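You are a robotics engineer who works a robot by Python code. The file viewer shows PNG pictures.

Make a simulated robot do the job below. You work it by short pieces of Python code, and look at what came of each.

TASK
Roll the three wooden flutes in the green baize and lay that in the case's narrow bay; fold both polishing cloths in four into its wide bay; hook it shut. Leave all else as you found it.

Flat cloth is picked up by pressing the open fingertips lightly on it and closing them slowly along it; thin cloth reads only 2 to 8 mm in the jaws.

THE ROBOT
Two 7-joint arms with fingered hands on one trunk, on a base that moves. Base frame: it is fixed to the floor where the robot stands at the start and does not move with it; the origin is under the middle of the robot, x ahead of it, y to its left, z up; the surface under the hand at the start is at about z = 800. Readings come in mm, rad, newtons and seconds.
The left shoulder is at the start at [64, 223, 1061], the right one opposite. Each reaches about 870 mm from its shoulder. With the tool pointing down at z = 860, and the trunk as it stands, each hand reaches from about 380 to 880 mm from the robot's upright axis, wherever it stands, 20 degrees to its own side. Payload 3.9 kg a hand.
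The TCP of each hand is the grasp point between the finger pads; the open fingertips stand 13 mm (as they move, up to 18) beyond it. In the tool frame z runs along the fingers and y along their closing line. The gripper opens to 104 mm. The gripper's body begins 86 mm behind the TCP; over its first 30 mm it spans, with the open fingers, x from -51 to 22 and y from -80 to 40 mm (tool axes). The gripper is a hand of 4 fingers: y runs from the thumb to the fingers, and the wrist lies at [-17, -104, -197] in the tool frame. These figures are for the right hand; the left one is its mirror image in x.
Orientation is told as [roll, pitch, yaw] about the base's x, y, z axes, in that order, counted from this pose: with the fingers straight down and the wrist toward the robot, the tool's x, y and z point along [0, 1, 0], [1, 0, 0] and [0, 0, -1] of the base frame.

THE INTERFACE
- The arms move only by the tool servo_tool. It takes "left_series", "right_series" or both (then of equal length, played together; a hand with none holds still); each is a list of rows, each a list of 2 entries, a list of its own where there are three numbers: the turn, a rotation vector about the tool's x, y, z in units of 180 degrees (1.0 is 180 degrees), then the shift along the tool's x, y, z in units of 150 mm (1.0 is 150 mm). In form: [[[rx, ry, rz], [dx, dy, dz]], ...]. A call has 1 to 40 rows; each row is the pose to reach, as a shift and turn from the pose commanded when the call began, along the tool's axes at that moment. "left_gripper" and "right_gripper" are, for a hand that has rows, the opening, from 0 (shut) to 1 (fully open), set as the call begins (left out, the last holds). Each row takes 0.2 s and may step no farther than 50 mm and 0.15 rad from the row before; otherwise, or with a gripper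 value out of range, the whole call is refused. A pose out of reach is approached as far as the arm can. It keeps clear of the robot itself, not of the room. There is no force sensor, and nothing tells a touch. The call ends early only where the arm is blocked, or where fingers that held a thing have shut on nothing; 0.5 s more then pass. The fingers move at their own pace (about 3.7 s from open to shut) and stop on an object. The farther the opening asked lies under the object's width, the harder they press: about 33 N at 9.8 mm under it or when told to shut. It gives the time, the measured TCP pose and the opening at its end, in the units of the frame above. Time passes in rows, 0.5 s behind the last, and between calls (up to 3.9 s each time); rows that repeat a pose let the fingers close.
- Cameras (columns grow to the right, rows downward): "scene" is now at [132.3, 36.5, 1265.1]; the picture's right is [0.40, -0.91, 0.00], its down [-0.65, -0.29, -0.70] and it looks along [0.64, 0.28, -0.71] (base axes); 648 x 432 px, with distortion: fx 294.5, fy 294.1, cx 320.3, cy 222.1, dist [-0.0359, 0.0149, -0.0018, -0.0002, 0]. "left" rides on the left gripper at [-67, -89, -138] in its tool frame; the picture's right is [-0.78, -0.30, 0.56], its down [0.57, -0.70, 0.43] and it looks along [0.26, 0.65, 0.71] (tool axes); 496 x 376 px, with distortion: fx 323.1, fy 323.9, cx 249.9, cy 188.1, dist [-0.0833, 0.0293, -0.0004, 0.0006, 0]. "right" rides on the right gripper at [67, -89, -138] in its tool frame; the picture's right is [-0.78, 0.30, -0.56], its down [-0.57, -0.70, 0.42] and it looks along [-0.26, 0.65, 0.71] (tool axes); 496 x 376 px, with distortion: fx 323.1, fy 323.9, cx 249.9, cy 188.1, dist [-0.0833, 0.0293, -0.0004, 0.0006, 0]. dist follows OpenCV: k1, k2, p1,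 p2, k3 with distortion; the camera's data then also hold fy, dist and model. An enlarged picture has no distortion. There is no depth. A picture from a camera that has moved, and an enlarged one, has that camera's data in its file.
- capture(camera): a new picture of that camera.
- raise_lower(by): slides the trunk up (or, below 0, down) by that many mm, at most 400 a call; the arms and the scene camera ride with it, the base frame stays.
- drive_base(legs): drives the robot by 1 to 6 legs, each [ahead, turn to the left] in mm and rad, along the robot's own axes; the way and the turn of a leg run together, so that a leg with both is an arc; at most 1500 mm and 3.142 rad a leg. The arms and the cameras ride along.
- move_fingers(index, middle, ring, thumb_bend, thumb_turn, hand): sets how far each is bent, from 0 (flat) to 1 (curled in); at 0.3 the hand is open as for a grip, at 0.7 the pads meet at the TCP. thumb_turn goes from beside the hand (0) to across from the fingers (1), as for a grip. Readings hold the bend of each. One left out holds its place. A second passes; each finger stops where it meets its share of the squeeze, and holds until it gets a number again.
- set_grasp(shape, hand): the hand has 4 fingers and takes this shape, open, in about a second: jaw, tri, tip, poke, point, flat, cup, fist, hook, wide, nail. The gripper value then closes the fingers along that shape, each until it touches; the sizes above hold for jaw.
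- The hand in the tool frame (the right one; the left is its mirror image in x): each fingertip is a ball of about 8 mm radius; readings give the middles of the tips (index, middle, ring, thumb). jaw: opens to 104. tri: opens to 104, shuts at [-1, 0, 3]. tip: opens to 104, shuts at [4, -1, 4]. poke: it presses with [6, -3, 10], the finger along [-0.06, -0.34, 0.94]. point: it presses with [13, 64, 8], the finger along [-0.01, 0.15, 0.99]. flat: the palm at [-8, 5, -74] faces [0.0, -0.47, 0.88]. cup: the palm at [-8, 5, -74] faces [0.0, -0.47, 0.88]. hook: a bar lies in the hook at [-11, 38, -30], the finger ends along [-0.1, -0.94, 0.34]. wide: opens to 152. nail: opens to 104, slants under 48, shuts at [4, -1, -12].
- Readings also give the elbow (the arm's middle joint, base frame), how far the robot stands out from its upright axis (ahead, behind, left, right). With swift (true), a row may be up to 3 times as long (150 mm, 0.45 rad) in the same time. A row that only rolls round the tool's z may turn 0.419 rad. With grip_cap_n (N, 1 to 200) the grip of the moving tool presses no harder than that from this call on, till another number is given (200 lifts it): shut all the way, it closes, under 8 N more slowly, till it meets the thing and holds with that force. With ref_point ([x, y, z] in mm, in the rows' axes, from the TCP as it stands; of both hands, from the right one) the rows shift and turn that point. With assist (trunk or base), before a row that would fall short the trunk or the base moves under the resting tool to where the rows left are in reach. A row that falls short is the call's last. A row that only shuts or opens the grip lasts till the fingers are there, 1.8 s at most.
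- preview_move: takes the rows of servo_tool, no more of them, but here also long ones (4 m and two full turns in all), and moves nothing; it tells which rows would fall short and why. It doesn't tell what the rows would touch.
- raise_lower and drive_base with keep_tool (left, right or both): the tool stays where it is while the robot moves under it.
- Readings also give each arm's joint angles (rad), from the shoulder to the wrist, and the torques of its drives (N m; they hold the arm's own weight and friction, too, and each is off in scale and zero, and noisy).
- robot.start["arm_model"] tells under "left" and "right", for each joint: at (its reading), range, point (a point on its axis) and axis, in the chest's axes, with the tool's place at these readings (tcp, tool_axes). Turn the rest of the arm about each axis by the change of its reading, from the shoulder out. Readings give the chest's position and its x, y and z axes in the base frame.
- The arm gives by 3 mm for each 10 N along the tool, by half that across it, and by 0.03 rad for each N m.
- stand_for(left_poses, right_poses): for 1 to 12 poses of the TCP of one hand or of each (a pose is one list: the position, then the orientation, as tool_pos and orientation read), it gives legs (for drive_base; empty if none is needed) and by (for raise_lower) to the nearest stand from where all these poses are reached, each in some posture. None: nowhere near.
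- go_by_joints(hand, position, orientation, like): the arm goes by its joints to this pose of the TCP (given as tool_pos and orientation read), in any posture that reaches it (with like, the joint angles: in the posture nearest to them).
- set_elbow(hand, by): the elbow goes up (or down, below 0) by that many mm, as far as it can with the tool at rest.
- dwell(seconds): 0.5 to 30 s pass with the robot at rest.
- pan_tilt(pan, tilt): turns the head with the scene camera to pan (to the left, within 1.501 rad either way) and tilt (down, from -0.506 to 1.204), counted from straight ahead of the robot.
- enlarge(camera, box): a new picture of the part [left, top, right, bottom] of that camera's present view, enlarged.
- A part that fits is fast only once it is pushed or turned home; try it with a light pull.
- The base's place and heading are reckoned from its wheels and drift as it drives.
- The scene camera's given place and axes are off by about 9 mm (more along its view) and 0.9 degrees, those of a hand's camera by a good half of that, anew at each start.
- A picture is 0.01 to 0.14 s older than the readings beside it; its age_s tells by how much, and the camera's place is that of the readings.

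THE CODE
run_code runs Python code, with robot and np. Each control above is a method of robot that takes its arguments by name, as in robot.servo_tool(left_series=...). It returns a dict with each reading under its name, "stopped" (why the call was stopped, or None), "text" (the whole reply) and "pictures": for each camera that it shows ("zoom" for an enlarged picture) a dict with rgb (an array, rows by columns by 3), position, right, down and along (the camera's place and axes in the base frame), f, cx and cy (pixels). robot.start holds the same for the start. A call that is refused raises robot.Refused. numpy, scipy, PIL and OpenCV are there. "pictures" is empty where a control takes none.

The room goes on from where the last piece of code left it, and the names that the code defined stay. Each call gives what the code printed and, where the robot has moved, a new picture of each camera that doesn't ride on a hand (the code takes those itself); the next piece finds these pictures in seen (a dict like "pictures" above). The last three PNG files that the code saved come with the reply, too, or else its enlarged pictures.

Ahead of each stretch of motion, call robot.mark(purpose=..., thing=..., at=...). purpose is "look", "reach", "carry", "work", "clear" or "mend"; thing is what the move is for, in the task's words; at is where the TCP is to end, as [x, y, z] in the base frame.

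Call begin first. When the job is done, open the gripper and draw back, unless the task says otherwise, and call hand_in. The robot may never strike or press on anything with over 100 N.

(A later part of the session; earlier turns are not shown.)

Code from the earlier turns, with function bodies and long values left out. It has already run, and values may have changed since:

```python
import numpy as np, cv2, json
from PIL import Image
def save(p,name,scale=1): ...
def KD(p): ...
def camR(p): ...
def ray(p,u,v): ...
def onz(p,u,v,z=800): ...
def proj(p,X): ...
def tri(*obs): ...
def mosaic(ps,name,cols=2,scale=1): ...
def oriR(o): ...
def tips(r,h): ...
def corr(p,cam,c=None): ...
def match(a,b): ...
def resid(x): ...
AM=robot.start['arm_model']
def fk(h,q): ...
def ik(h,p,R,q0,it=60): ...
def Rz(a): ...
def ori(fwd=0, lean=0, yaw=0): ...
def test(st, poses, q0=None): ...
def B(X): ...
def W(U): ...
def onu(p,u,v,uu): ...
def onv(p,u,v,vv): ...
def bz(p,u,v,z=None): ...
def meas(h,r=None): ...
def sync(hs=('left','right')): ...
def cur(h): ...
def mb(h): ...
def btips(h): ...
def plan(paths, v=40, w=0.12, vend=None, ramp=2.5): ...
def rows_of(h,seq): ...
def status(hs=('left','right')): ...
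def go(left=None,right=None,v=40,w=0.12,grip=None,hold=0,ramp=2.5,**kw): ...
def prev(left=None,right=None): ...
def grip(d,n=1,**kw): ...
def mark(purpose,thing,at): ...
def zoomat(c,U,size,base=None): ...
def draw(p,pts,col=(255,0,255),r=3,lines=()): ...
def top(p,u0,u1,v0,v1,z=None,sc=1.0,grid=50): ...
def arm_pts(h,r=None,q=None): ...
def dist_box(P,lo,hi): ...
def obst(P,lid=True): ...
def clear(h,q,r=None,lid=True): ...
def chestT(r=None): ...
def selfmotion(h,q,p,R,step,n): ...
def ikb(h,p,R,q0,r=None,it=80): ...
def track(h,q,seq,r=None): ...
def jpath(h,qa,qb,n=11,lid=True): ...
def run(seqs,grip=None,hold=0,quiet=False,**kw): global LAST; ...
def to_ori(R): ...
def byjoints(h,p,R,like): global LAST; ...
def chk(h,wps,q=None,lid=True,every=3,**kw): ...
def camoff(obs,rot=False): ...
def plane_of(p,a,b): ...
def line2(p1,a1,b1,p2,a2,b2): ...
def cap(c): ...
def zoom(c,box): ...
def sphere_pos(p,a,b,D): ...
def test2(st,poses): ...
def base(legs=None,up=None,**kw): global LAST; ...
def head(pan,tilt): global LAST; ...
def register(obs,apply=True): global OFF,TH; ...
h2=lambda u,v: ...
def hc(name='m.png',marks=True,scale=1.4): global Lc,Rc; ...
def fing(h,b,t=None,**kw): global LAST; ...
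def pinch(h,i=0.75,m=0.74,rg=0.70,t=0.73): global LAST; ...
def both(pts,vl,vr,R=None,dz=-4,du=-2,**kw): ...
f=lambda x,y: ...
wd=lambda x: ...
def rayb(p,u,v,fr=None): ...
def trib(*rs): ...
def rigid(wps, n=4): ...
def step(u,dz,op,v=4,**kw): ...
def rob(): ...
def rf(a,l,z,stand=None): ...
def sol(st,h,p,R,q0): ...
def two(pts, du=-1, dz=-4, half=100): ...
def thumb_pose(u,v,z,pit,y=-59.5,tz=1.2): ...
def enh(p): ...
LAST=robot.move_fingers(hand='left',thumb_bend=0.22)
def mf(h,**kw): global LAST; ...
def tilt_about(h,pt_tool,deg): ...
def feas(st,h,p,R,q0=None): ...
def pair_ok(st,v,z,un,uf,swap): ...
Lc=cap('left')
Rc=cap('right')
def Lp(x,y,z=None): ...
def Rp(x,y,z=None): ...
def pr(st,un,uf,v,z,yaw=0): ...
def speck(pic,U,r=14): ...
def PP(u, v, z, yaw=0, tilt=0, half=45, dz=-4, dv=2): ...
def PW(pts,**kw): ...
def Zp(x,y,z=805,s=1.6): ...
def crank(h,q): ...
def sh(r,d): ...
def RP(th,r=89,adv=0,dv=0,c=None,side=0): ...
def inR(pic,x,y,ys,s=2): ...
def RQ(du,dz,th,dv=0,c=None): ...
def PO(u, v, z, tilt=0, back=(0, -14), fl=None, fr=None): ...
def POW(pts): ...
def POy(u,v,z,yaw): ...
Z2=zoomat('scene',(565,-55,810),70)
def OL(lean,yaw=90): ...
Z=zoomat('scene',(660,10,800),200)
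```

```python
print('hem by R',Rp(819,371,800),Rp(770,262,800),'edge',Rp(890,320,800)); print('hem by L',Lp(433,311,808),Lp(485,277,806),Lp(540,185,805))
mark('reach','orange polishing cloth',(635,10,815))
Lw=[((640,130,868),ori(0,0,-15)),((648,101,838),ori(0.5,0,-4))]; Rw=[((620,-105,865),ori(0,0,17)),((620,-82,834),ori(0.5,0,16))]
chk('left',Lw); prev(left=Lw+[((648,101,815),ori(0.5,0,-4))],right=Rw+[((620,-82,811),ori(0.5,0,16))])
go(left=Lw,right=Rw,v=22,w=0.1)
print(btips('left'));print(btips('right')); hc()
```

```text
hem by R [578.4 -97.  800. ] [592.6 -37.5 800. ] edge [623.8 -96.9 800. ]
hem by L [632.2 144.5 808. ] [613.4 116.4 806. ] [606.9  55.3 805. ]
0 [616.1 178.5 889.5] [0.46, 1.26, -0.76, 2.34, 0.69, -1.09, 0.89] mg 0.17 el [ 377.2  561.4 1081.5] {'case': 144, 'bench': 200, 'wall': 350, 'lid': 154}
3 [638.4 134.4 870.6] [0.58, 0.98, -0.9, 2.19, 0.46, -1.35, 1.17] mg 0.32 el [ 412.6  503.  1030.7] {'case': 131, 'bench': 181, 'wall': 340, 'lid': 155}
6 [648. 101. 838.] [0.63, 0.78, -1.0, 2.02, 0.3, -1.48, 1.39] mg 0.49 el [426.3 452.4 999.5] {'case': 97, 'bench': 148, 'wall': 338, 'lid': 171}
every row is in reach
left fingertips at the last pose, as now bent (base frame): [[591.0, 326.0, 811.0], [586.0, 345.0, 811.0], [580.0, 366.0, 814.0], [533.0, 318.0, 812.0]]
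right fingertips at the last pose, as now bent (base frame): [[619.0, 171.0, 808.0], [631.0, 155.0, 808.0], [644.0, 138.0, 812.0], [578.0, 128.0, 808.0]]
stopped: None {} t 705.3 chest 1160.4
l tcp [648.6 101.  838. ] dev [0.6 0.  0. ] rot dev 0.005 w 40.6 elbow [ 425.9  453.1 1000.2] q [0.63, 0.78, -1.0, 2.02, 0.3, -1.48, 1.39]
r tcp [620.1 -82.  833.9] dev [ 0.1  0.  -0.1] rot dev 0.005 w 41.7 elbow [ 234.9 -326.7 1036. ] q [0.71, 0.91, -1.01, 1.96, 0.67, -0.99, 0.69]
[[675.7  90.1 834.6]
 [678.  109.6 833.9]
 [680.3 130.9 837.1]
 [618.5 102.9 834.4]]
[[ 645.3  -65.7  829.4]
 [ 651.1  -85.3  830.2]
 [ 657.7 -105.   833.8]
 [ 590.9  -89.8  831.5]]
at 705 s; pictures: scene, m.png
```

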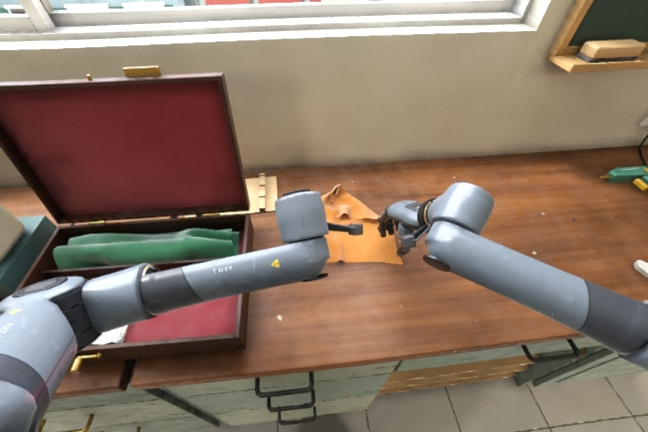

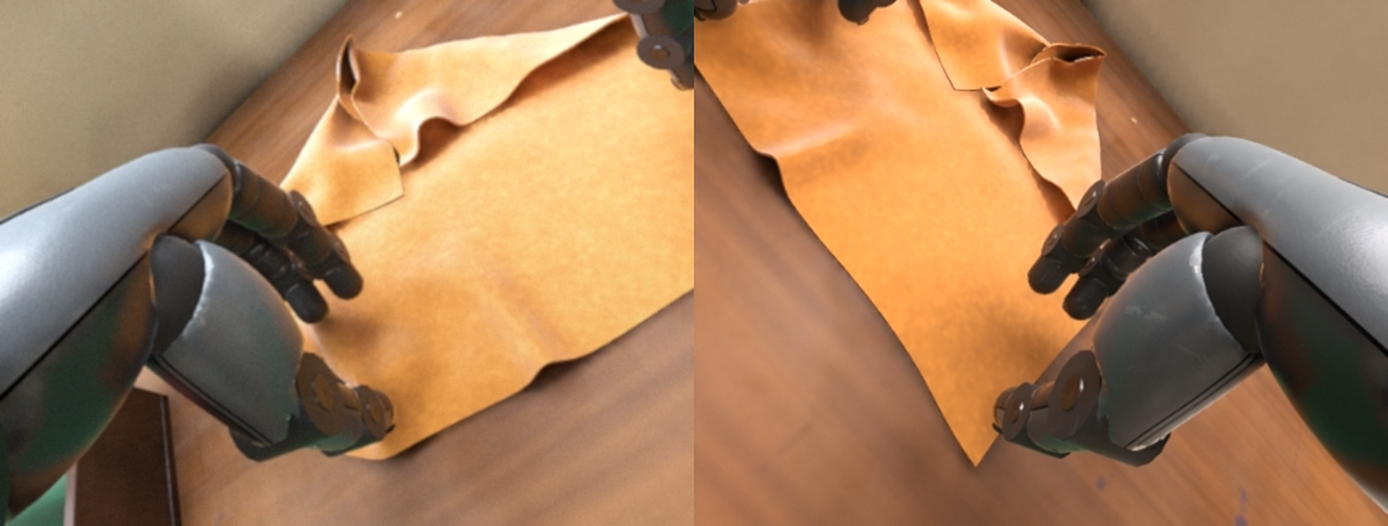

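```python
print('L hem',Lp(385,459,808),Lp(450,427,805),Lp(525,390,805)); print('R corner',Rp(976,466,800),Rp(930,385,800),'edge',Rp(1060,358,800))
go(left=[((649,101,814),ori(0.5,0,-4))],right=[((617,-80,810),ori(0.5,0,16))],v=10,w=0.1)
print(btips('left'));print(btips('right'))
```

```text
L hem [613.9 116.1 808. ] [611.2  87.7 805. ] [607.   56.8 805. ]
R corner [580.1 -97.4 800. ] [589.2 -62.9 800. ] edge [645.7 -99.2 800. ]
stopped: None {} t 706.6 chest 1160.6
l tcp [649.3 100.1 817.2] dev [ 0.3 -0.9  3.2] rot dev 0.007 w 40.7 elbow [421.2 451.5 993.1] q [0.61, 0.77, -1.03, 1.98, 0.26, -1.43, 1.4]
r tcp [617.1 -80.  812.8] dev [ 0.1 -0.   2.8] rot dev 0.004 w 41.9 elbow [ 231.3 -322.2 1026. ] q [0.68, 0.88, -1.03, 1.93, 0.62, -0.96, 0.7]
[[676.4  89.1 813.9]
 [678.7 108.6 813.1]
 [681.  129.9 816.4]
 [619.2 102.  813.5]]
[[ 642.3  -63.8  808.4]
 [ 648.1  -83.3  809.1]
 [ 654.7 -103.1  812.8]
 [ 589.   -88.   810. ]]
at 707 s; pictures: scene
```

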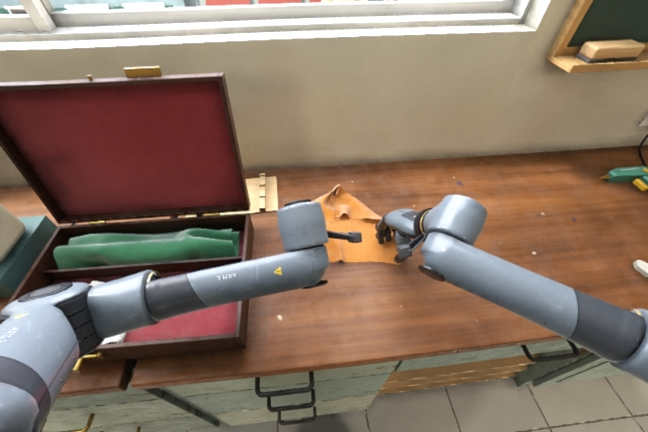

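```python
mark('work','orange polishing cloth',(633,10,815))
go(right=[((617,-80,809.6),ori(1.5,0,16))],v=5,w=0.03)
grip({'left':13,'right':13},n=6); pinch('left'); pinch('right')
go(left=[((655,102,858),ori(0.5,0,-4))],right=[((623,-81,854),ori(0.5,0,16))],v=12)
hc(); Z=zoomat('scene',(660,10,830),200); save(Z,'z.png',1.6)
```

```text
stopped: None {} t 707.5 chest 1160.4
r tcp [617.3 -79.9 813.1] dev [0.3 0.1 3.5] rot dev 0.007 w 43.3 elbow [ 229.  -322.5 1023.9] q [0.67, 0.88, -1.03, 1.94, 0.6, -0.95, 0.7]
stopped: None {} t 710.1 chest 1160.4
l tcp [649.2 100.2 816.5] dev [ 0.2 -0.8  2.5] rot dev 0.007 w 6.9 elbow [421.2 451.5 993.1] q [0.61, 0.77, -1.03, 1.98, 0.26, -1.43, 1.4]
r tcp [617.2 -79.7 812.1] dev [0.2 0.3 2.5] rot dev 0.005 w 6.0 elbow [ 227.6 -323.1 1022.9] q [0.67, 0.88, -1.03, 1.94, 0.6, -0.94, 0.7]
None 1.5 [[-6.9, 4.8, -0.2], [11.5, 2.5, -1.4], [29.6, 8.4, -0.1], [-0.2, -9.9, 2.4]] [0.72, 0.73, 0.7, 0.69, 1.0] [-0.1 -1.   3. ]
None 0.0 [[6.3, 2.9, -0.9], [-11.0, 0.8, -3.0], [-29.9, 8.6, 0.7], [1.3, -7.0, 2.1]] [0.73, 0.74, 0.7, 0.69, 1.0] [-0.3  0.3  2.7]
stopped: None {} t 713.6 chest 1160.1
l tcp [655.9 101.6 858.6] dev [ 0.9 -0.4  0.6] rot dev 0.006 w 1.5 elbow [ 432.3  452.7 1007. ] q [0.66, 0.79, -0.97, 2.04, 0.35, -1.5, 1.36]
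r tcp [623.5 -81.  854.4] dev [ 0.5 -0.   0.4] rot dev 0.005 w 0.0 elbow [ 238.1 -329.2 1045. ] q [0.74, 0.92, -1.0, 1.99, 0.71, -1.01, 0.7]
at 714 s; pictures: scene, m.png, z.png
```

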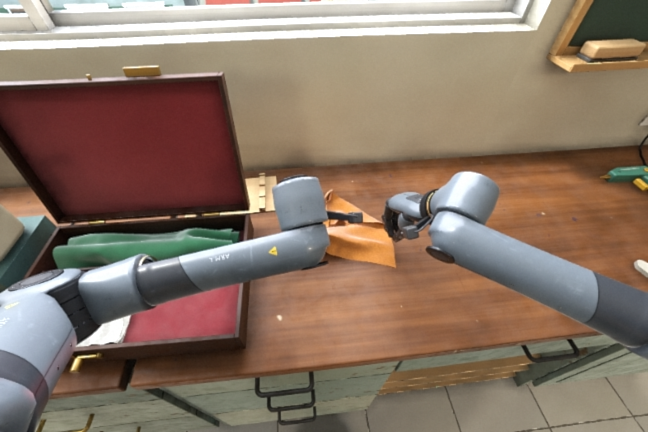

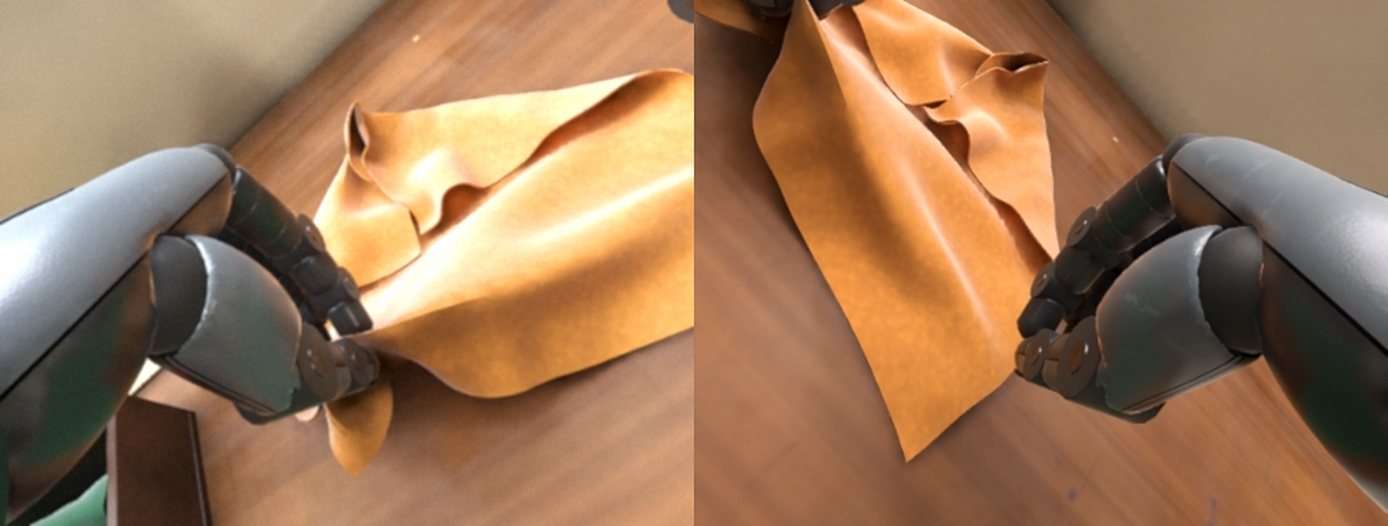

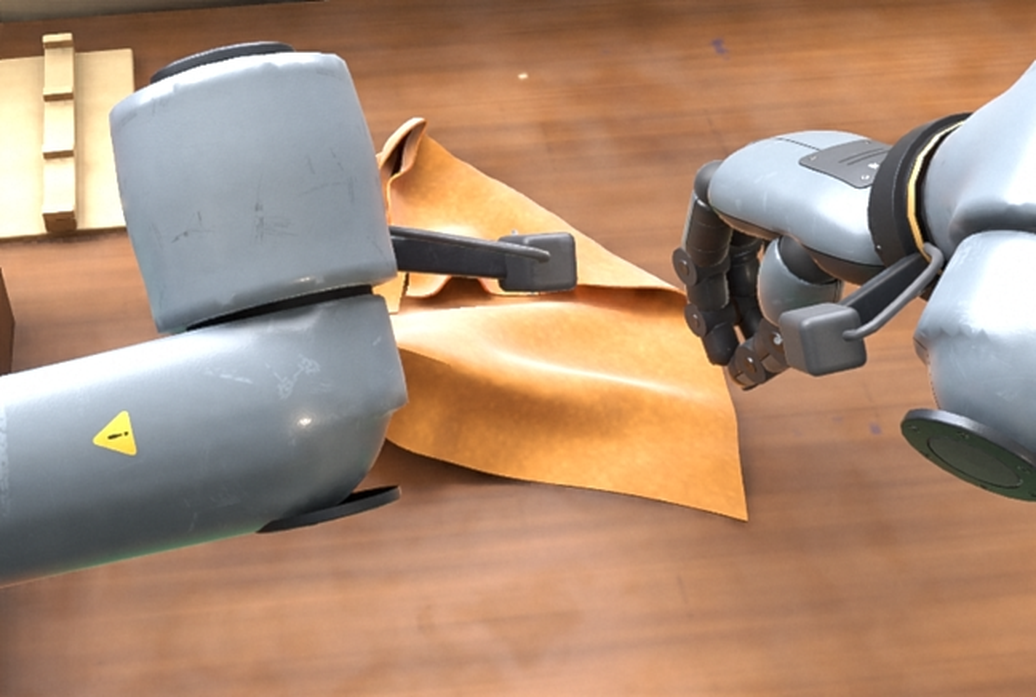

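```python
print('corner',Rp(906,461,800),Zp(747,519,799),'hem',Rp(880,380,800),Rp(830,265,800),'edge',Rp(1010,375,800),'ridge',Rp(975,290,812),Rp(930,200,815))
print(LAST['right_fingertips'],LAST['left_fingertips'])
```

```text
corner [572.7 -78.3 800. ] [578.6 -80.7 799. ] hem [587.6 -47.7 800. ] [605.8   3.9 800. ] edge [635.5 -89.3 800. ] ridge [645.8 -46.8 812. ] [659.9   0.8 815. ]
[[6.3, 2.9, -0.9], [-11.0, 0.8, -3.0], [-29.9, 8.6, 0.7], [1.3, -7.0, 2.1]] [[-7.0, 3.9, 0.2], [11.1, 1.4, -0.5], [29.6, 8.4, -0.1], [-0.2, -9.9, 2.4]]
at 714 s; pictures: none, as the robot has not moved
```

```python
mark('mend','orange polishing cloth',(621,-67,812))
Lw=[((655,104,842),ori(0.5,0,-22)),((655,104,836),ori(0.5,0,-25))]; Rw=[((621,-69,842),ori(1,0,-3)),((621,-67,830),ori(1.3,0,-8))]
prev(left=Lw+[Lw[-1]],right=Rw+[((621,-67,809.5),ori(1.3,0,-8))])
go(left=Lw,right=Rw,v=10,w=0.08,grip={'right':46})
print(btips('right')); hc()
```

```text
every row is in reach
left fingertips at the last pose, as now bent (base frame): [[571.0, 325.0, 836.0], [570.0, 343.0, 837.0], [577.0, 361.0, 836.0], [557.0, 332.0, 833.0]]
right fingertips at the last pose, as now bent (base frame): [[598.0, 168.0, 811.0], [600.0, 150.0, 813.0], [612.0, 133.0, 810.0], [590.0, 160.0, 808.0]]
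stopped: None {} t 715.4 chest 1160.1
l tcp [655.6 103.7 836.4] dev [ 0.6 -0.3  0.4] rot dev 0.005 w 1.5 elbow [ 421.4  482.6 1020. ] q [0.62, 0.91, -0.97, 2.04, 0.45, -1.18, 1.04]
r tcp [621.  -67.2 830.1] dev [ 0.  -0.2  0.1] rot dev 0.002 w 44.9 elbow [ 246.2 -296.8 1002.9] q [0.68, 0.76, -1.03, 1.95, 0.36, -1.27, 1.16]
[[ 653.   -61.4  827. ]
 [ 650.   -82.7  827. ]
 [ 646.1 -103.2  830.5]
 [ 589.4  -63.2  826.3]]
at 715 s; pictures: scene, m.png
```

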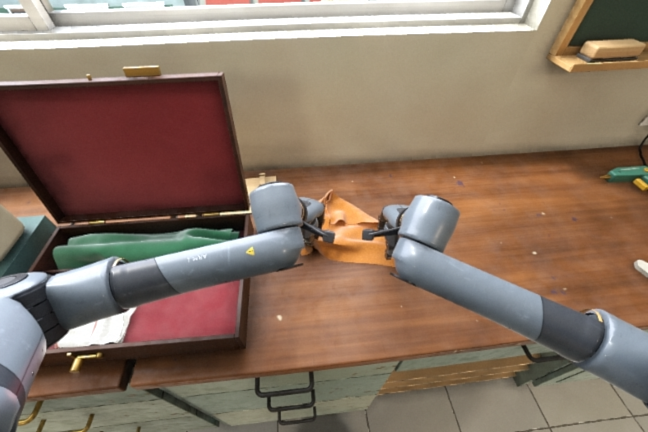

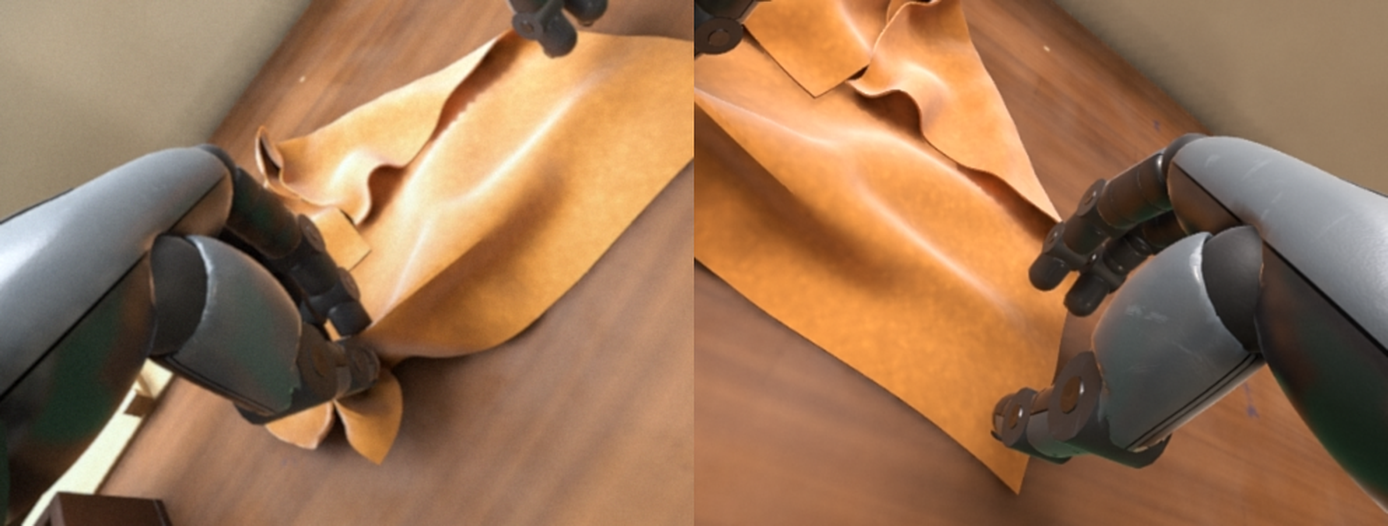

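```python
import inspect
status()
```

```text
l tcp [655.6 103.7 836.4] dev [ 0.6 -0.3  0.4] rot dev 0.005 w 1.5 elbow [ 421.4  482.6 1020. ] q [0.62, 0.91, -0.97, 2.04, 0.45, -1.18, 1.04]
r tcp [621.  -67.2 830.1] dev [ 0.  -0.2  0.1] rot dev 0.002 w 44.9 elbow [ 246.2 -296.8 1002.9] q [0.68, 0.76, -1.03, 1.95, 0.36, -1.27, 1.16]
at 715 s; pictures: none, as the robot has not moved
```

```python
hc('m.png'); S=cap('scene'); save(S,'s.png') if False else None
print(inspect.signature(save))
Z=zoomat('scene',(660,10,800),260); 
from PIL import Image
Image.fromarray(Z['rgb']).save('z.png'); Image.fromarray(S['rgb']).resize((1296,864)).save('s.png')
print(btips('left').round(1)); print(btips('right').round(1))
```

```text
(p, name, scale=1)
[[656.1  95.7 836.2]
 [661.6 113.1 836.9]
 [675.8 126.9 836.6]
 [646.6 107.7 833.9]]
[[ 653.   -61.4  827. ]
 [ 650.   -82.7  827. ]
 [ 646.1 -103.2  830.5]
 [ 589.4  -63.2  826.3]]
at 715 s; pictures: m.png, z.png, s.png
```

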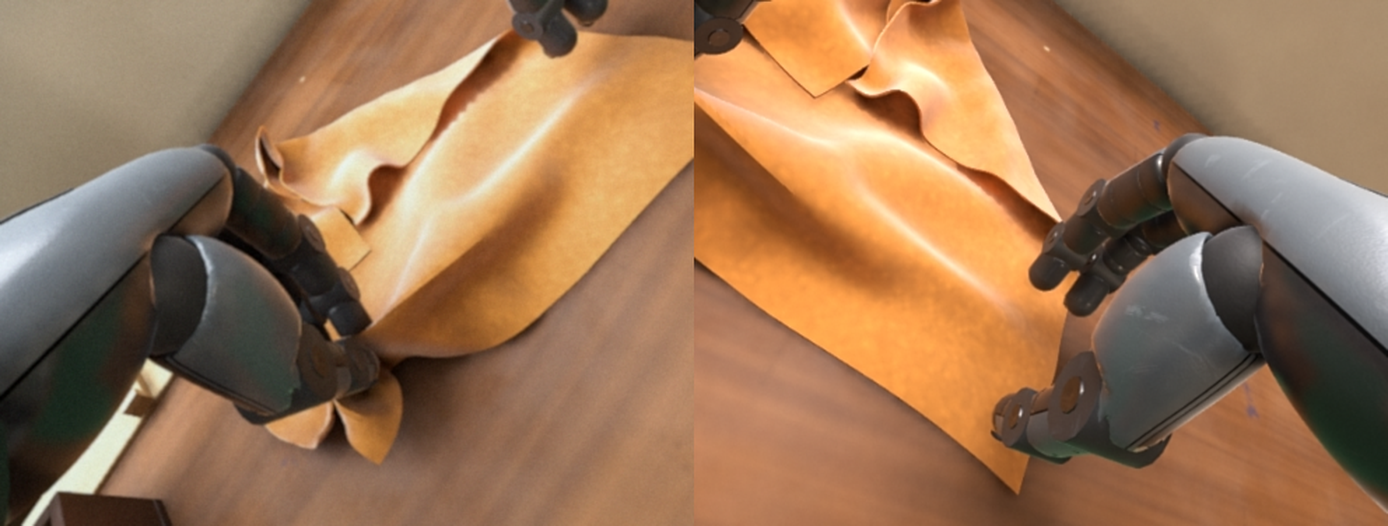

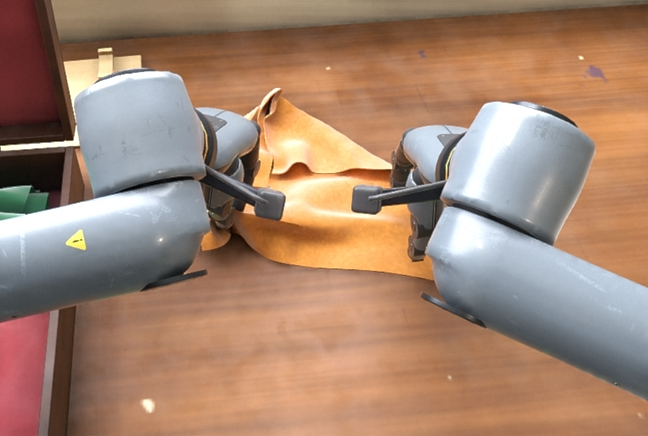

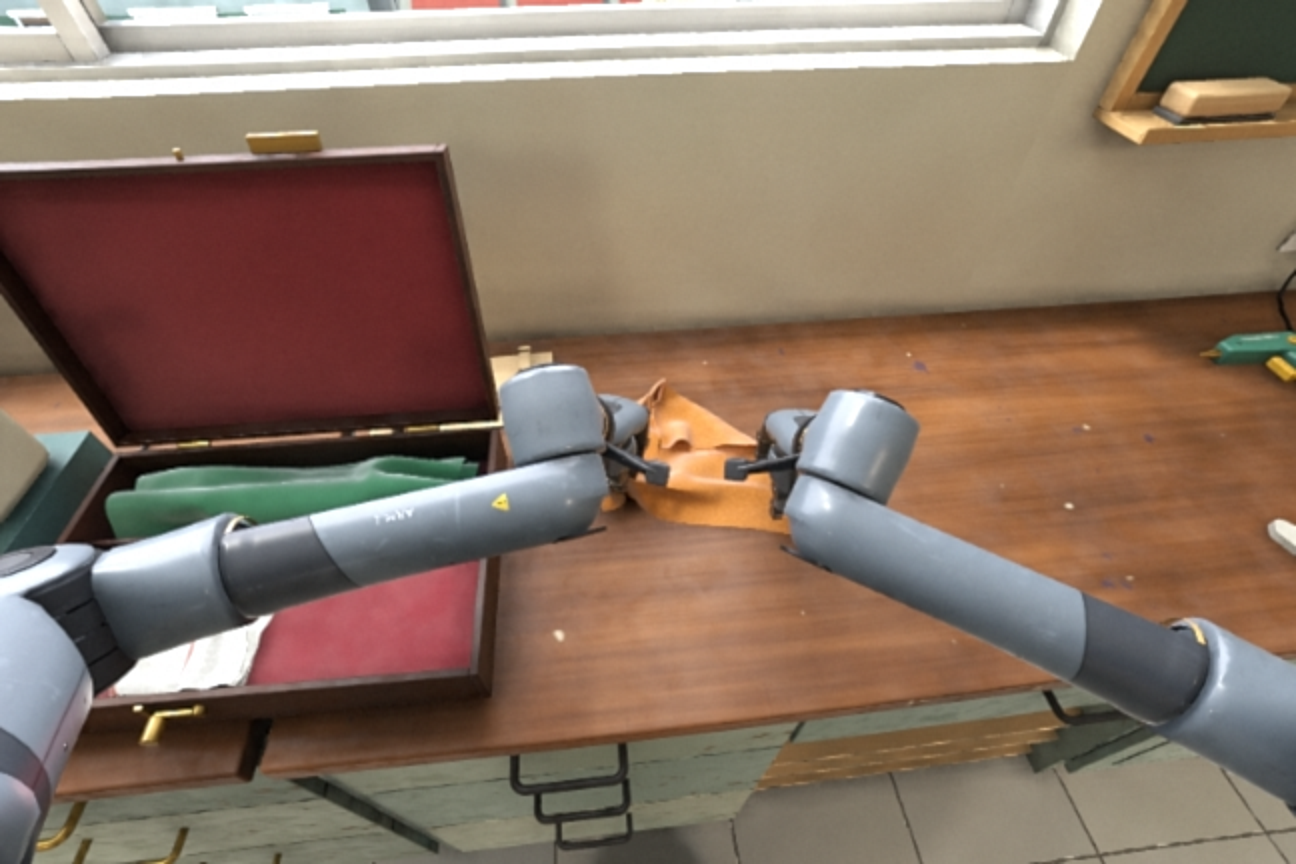

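```python
mark('reach','orange polishing cloth',(621,-67,809.5))
go(right=[((621,-67,809.5),ori(1.3,0,-8))],v=14)
status(('right',)); print(btips('right').round(1))
grip({'right':13},n=6); pinch('right')
hc('m.png')
```

```text
stopped: None {} t 716.5 chest 1160.1
r tcp [621.4 -66.6 813.6] dev [0.4 0.4 4.1] rot dev 0.002 w 45.4 elbow [ 244.4 -293.   997. ] q [0.66, 0.74, -1.05, 1.92, 0.33, -1.24, 1.16]
r tcp [621.4 -66.6 813.6] dev [0.4 0.4 4.1] rot dev 0.002 w 45.4 elbow [ 244.4 -293.   997. ] q [0.66, 0.74, -1.05, 1.92, 0.33, -1.24, 1.16]
[[ 653.3  -60.7  810.5]
 [ 650.4  -82.   810.5]
 [ 646.5 -102.5  814. ]
 [ 590.2  -63.4  810.1]]
stopped: None {} t 719.0 chest 1160.0
r tcp [621.7 -66.5 812.6] dev [0.7 0.5 3.1] rot dev 0.005 w 8.3 elbow [ 243.9 -292.9  995.9] q [0.66, 0.74, -1.05, 1.91, 0.32, -1.24, 1.17]
None 2.7 [[7.3, 6.1, 1.1], [-11.2, 3.9, 0.3], [-30.4, 6.8, -0.2], [-0.5, -9.6, 3.1]] [0.71, 0.72, 0.7, 0.69, 1.0] [0.8 0.6 3.8]
at 720 s; pictures: scene, m.png
```

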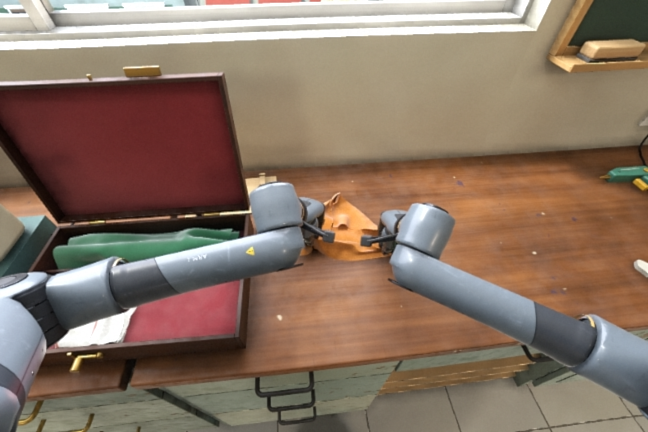

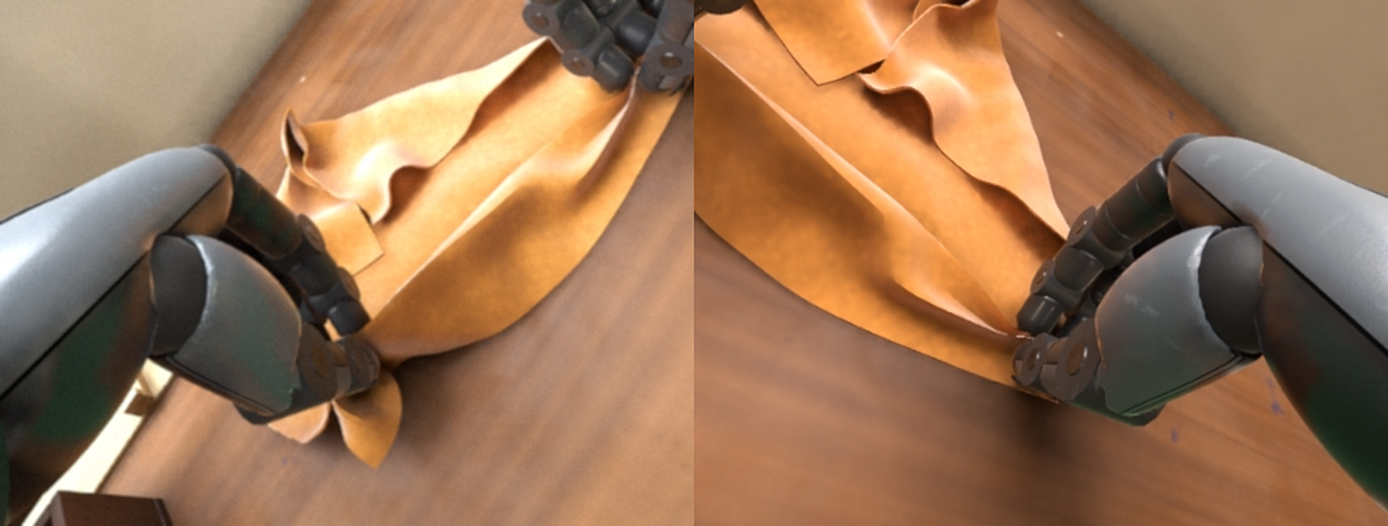

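```python
def HP(u,v,z,yaw=-12,half=95,fwd=0,dz=-4,toe=0):
    Q=Rz(np.radians(yaw)); c=np.array([u,v,z],float)
    return (c+Q@[0,half,0],ori(fwd,0,yaw-toe)),(c+Q@[0,-half,dz],ori(fwd,0,yaw+toe))
def HW(pts):
    x=[HP(*p) for p in pts]; return [a for a,b in x],[b for a,b in x]
L,R=HW([(642,18,900,-12,93,0,-4,2)])
mark('work','orange polishing cloth',L[-1][0])
go(left=[((655,105,850),ori(0.5,0,-23))]+L,right=[((621,-68,840),ori(1,0,-8))]+R,v=22)
hc('m.png')
```

```text
stopped: None {} t 721.6 chest 1160.3
l tcp [661.1 108.2 900.3] dev [-0.2 -0.8  0.3] rot dev 0.005 w 1.4 elbow [ 438.9  472.6 1036.1] q [0.7, 0.9, -0.9, 2.11, 0.52, -1.44, 1.19]
r tcp [622.8 -72.1 896.2] dev [0.1 0.9 0.2] rot dev 0.003 w 2.0 elbow [ 263.5 -302.5 1027.1] q [0.77, 0.78, -0.94, 2.03, 0.5, -1.43, 1.14]
at 722 s; pictures: scene, m.png
```

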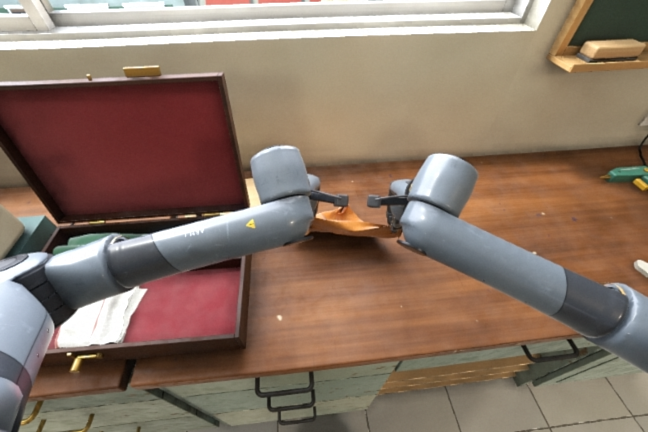

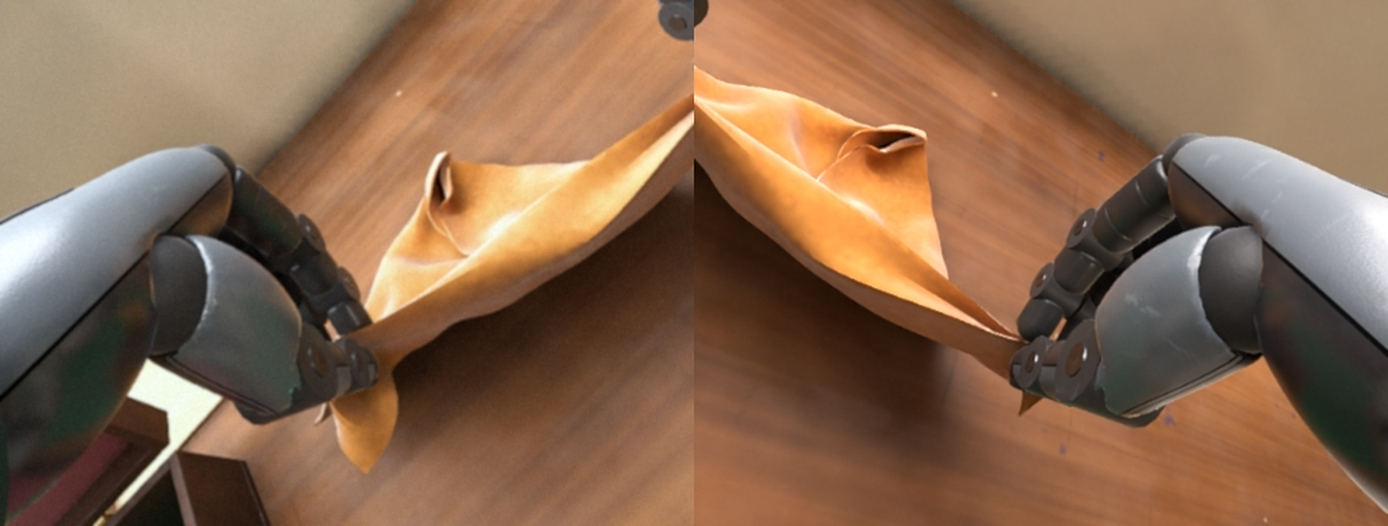

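```python
print(np.round(AM['left']['range'],2).tolist())
for fwd in (0,15,25):
    L,R=HW([(650,18,1000,-13,93,fwd/2,-4,1),(655,18,1090,-14,93,fwd,-4,1)])
    print('fwd',fwd); chk('left',L,every=4,v=25); chk('right',R,every=4,v=25)
```

```text
[[-1.15, 2.97], [-0.4, 2.57], [-2.57, 2.57], [0.03, 2.51], [-2.86, 2.86], [-2.01, 2.01], [-3.0, 3.0]]
fwd 0
0 [662.3 108.9 909. ] [0.72, 0.9, -0.88, 2.11, 0.54, -1.45, 1.18] mg 0.40 el [ 441.3  471.5 1039.1] {'case': 140, 'bench': 197, 'wall': 318, 'lid': 153}
4 [670.5 108.6 994.9] [0.86, 0.91, -0.76, 2.13, 0.72, -1.6, 1.14] mg 0.38 el [ 463.1  461.4 1071.7] {'case': 173, 'bench': 230, 'wall': 310, 'lid': 158}
8 [ 676.9  108.3 1080.9] [1.02, 0.91, -0.65, 2.08, 0.9, -1.72, 1.07] mg 0.28 el [ 483.4  444.4 1108.9] {'case': 210, 'bench': 267, 'wall': 303, 'lid': 172}
9 [ 677.5  108.2 1090. ] [1.04, 0.91, -0.64, 2.08, 0.91, -1.73, 1.07] mg 0.27 el [ 485.3  442.2 1113.2] {'case': 214, 'bench': 271, 'wall': 302, 'lid': 175}
0 [623.4 -72.9 905. ] [0.78, 0.78, -0.93, 2.03, 0.52, -1.45, 1.14] mg 0.48 el [ 265.4 -303.1 1029.5] {'case': 305, 'bench': 203, 'wall': 365, 'lid': 342}
4 [628.8 -72.6 990.9] [0.91, 0.78, -0.82, 2.06, 0.67, -1.62, 1.13] mg 0.39 el [ 292.7 -300.1 1061.3] {'case': 359, 'bench': 233, 'wall': 359, 'lid': 345}
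8 [ 632.3  -72.3 1076.9] [1.07, 0.75, -0.71, 2.02, 0.82, -1.77, 1.11] mg 0.24 el [ 320.4 -290.7 1099.8] {'case': 424, 'bench': 264, 'wall': 356, 'lid': 352}
9 [ 632.5  -72.2 1086. ] [1.09, 0.75, -0.7, 2.01, 0.83, -1.79, 1.11] mg 0.22 el [ 323.2 -289.4 1104.3] {'case': 431, 'bench': 268, 'wall': 356, 'lid': 354}
fwd 15
0 [662.3 108.9 909. ] [0.71, 0.9, -0.89, 2.12, 0.52, -1.45, 1.19] mg 0.40 el [ 440.3  472.5 1038.6] {'case': 140, 'bench': 197, 'wall': 319, 'lid': 154}
4 [670.5 108.6 994.9] [0.8, 0.95, -0.79, 2.2, 0.57, -1.53, 1.18] mg 0.31 el [ 453.3  473.5 1065.2] {'case': 166, 'bench': 223, 'wall': 327, 'lid': 170}
8 [ 676.9  108.3 1080.9] [0.9, 0.97, -0.69, 2.24, 0.62, -1.58, 1.15] mg 0.27 el [ 465.6  470.7 1093.6] {'case': 195, 'bench': 252, 'wall': 337, 'lid': 189}
9 [ 677.5  108.2 1090. ] [0.91, 0.98, -0.68, 2.24, 0.62, -1.59, 1.15] mg 0.27 el [ 466.8  470.2 1096.7] {'case': 198, 'bench': 255, 'wall': 338, 'lid': 192}
0 [623.4 -72.9 905. ] [0.77, 0.79, -0.93, 2.04, 0.5, -1.44, 1.15] mg 0.47 el [ 264.1 -303.7 1028.8] {'case': 304, 'bench': 202, 'wall': 366, 'lid': 342}
4 [628.8 -72.6 990.9] [0.86, 0.81, -0.85, 2.13, 0.52, -1.56, 1.17] mg 0.38 el [ 279.5 -307.  1053.6] {'case': 343, 'bench': 231, 'wall': 377, 'lid': 351}
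8 [ 632.3  -72.3 1076.9] [0.98, 0.81, -0.77, 2.18, 0.54, -1.65, 1.18] mg 0.34 el [ 297.2 -306.3 1082.8] {'case': 386, 'bench': 252, 'wall': 390, 'lid': 363}
9 [ 632.5  -72.2 1086. ] [0.99, 0.82, -0.76, 2.18, 0.54, -1.66, 1.18] mg 0.34 el [ 299.1 -306.  1086.1] {'case': 391, 'bench': 255, 'wall': 392, 'lid': 364}
fwd 25
0 [662.3 108.9 909. ] [0.71, 0.91, -0.89, 2.12, 0.51, -1.44, 1.19] mg 0.39 el [ 439.7  473.2 1038.2] {'case': 139, 'bench': 196, 'wall': 321, 'lid': 155}
4 [670.5 108.6 994.9] [0.76, 0.96, -0.81, 2.24, 0.46, -1.49, 1.21] mg 0.28 el [ 446.4  480.8 1060.6] {'case': 162, 'bench': 219, 'wall': 338, 'lid': 178}
8 [ 676.9  108.3 1080.9] [0.82, 1.01, -0.73, 2.31, 0.39, -1.49, 1.21] mg 0.20 el [ 452.5  485.8 1082.9] {'case': 184, 'bench': 241, 'wall': 356, 'lid': 200}
9 [ 677.5  108.2 1090. ] [0.83, 1.02, -0.73, 2.32, 0.38, -1.49, 1.21] mg 0.20 el [ 453.   486.2 1085.2] {'case': 186, 'bench': 243, 'wall': 358, 'lid': 203}
0 [623.4 -72.9 905. ] [0.77, 0.79, -0.94, 2.04, 0.49, -1.44, 1.15] mg 0.47 el [ 263.2 -304.1 1028.4] {'case': 303, 'bench': 202, 'wall': 368, 'lid': 343}
4 [628.8 -72.6 990.9] [0.83, 0.82, -0.88, 2.16, 0.41, -1.52, 1.2] mg 0.35 el [ 270.6 -310.8 1048.4] {'case': 332, 'bench': 229, 'wall': 388, 'lid': 355}
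8 [ 632.3  -72.3 1076.9] [0.91, 0.85, -0.83, 2.24, 0.32, -1.57, 1.23] mg 0.27 el [ 281.4 -314.2 1070.9] {'case': 360, 'bench': 246, 'wall': 410, 'lid': 370}
9 [ 632.5  -72.2 1086. ] [0.92, 0.85, -0.83, 2.25, 0.31, -1.57, 1.23] mg 0.26 el [ 282.6 -314.4 1073.5] {'case': 362, 'bench': 248, 'wall': 412, 'lid': 371}
at 722 s; pictures: none, as the robot has not moved
```

```python
L,R=HW([(655,18,1000,-13,93,2,-4,1),(660,18,1085,-14,93,5,-4,1)])
mark('work','orange polishing cloth',L[-1][0])
go(left=L,right=R,v=25,hold=2)
hc('m.png'); S=cap('scene'); Z=zoomat('scene',(660,18,920),300); save(Z,'z.png',1.6)
```

```text
stopped: None {} t 724.2 chest 1160.3
l tcp [ 682.2  107.9 1085.5] dev [-0.3 -0.3  0.5] rot dev 0.003 w 1.4 elbow [ 478.7  453.7 1108.8] q [1.0, 0.94, -0.66, 2.12, 0.83, -1.66, 1.09]
r tcp [ 637.4  -71.7 1081.4] dev [-0.1  0.5  0.4] rot dev 0.007 w 1.8 elbow [ 315.8 -295.  1099.8] q [1.07, 0.78, -0.74, 2.06, 0.74, -1.73, 1.13]
at 727 s; pictures: scene, m.png, z.png
```

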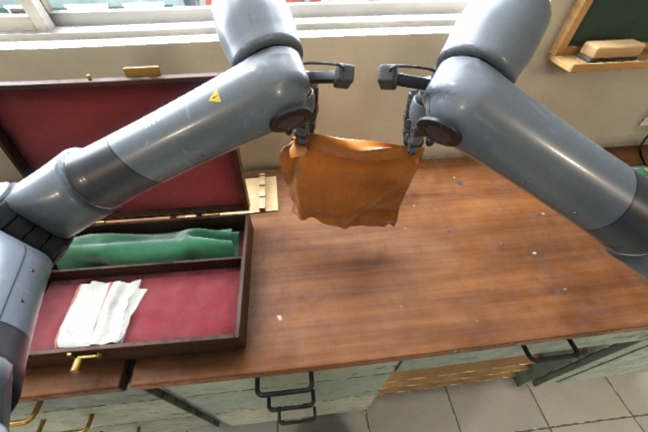

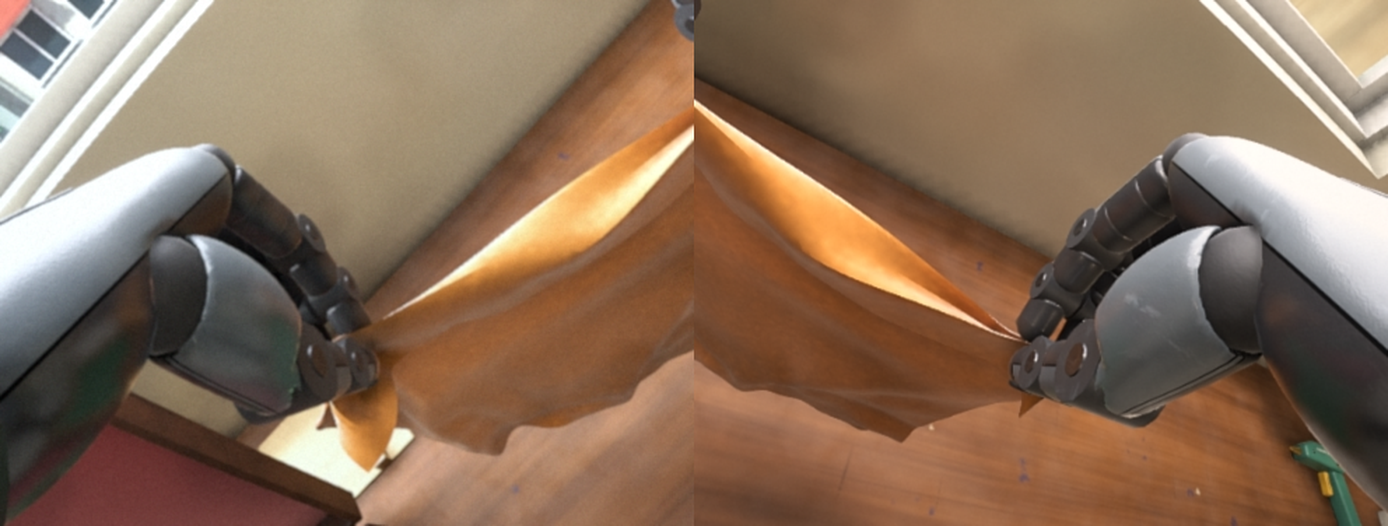

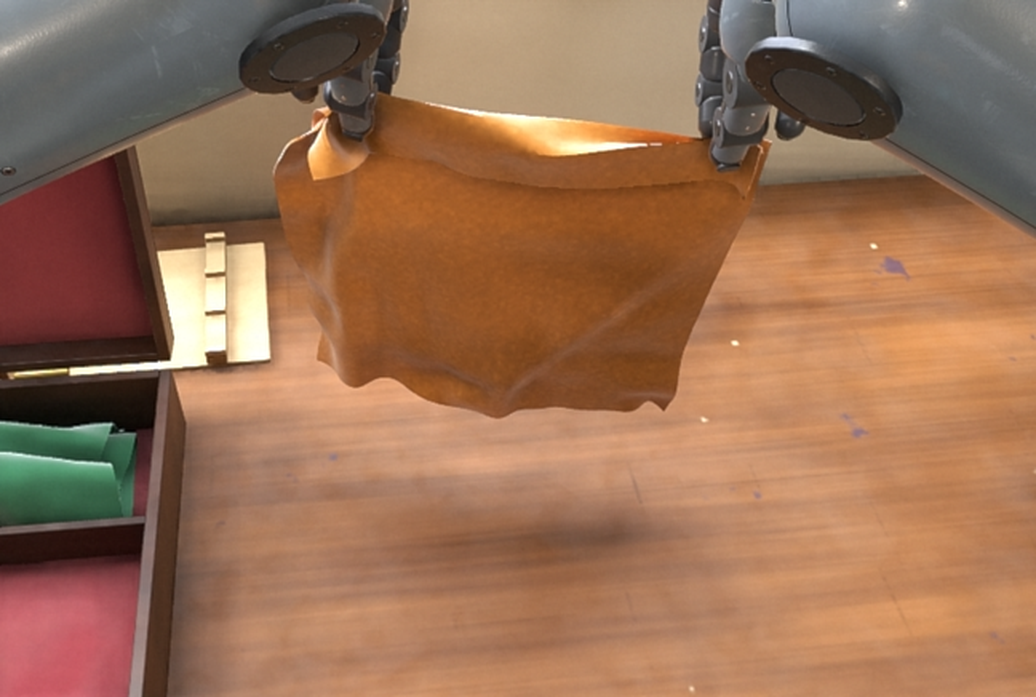

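```python
for nm,c,off in (('L',Lc,0),('R',Rc,694)):
    for U in [(635,-90,840),(660,18,840),(690,150,840),(670,60,840)]:
        print(nm,U,(proj(c,W(U))[0]*1.4+[off,0]).round(0))
for U in [(635,-90,840),(660,18,840),(690,150,840)]: print(U,(proj(Z,W(U))[0]*1.6).round(0))
```

```text
L (635, -90, 840) [793. 307.]
L (660, 18, 840) [644. 397.]
L (690, 150, 840) [486. 490.]
L (670, 60, 840) [591. 428.]
R (635, -90, 840) [886. 466.]
R (660, 18, 840) [752. 393.]
R (690, 150, 840) [559. 287.]
R (670, 60, 840) [696. 361.]
(635, -90, 840) [674. 448.]
(660, 18, 840) [507. 432.]
(690, 150, 840) [308. 414.]
at 727 s; pictures: none, as the robot has not moved
```

```python
rz=lambda x,y: rayb(Z,x/1.6,y/1.6); rl=lambda x,y: rayb(Lc,x/1.4,y/1.4); rr=lambda x,y: rayb(Rc,(x-694.4)/1.4,y/1.4)
print('LR corner',trib(rz(664,410),rr(905,442)))
print('mid kink',trib(rz(500,418),rr(740,390),rl(632,397)))
print('left lobe',trib(rz(352,387),rl(497,454)))
print('LL corner',trib(rz(317,360),rl(490,452)))
print('upper L corner',trib(rz(313,181),rl(369,472)))
print('upper R corner',trib(rz(745,198),rr(1020,415)))
zl=zoom('left',[250,230,450,380]); zr=zoom('right',[0,220,260,376]); mosaic([zl,zr],'m.png',scale=1.3)
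Z2=zoomat('scene',(680,100,860),110); save(Z2,'z.png',1.6)
```

```text
LR corner (array([650.7, -88.5, 860.9]), [4.9, 4.9])
mid kink (array([657.2,  25.3, 858.7]), [1.1, 2.9, 3.1])
left lobe (array([696.8, 120.6, 857.7]), [2.1, 2.1])
LL corner (array([695.3, 131.1, 882.9]), [9.5, 9.5])
upper L corner (array([ 647.7,  131.7, 1063. ]), [1.2, 1.2])
upper R corner (array([ 616.8,  -76.3, 1057.6]), [0.9, 0.9])
Traceback (most recent call last):
  File "code318", line 8, in <module>
    zl=zoom('left',[250,230,450,380]); zr=zoom('right',[0,220,260,376]); mosaic([zl,zr],'m.png',scale=1.3)
  File "code30", line 6, in zoom
    p=robot.enlarge(camera=c,box=[int(round(b)) for b in box])['pictures']['zoom']; q=corr(p,c); q['raw']=p; q['cam']=c; PICS.append(q); return q
      ~~~~~~~~~~~~~^^^^^^^^^^^^^^^^^^^^^^^^^^^^^^^^^^^^^^^^^^^
Refused: 380 is not a number from 0 to 376
at 727 s; pictures: none, as the robot has not moved
```

```python
zl=zoom('left',[250,230,440,374]); zr=zoom('right',[0,200,230,374]); mosaic([zl,zr],'m.png',scale=1.3)
Z2=zoomat('scene',(690,100,880),110); save(Z2,'z.png',1.6)
```

```text
at 728 s; pictures: m.png, z.png
```

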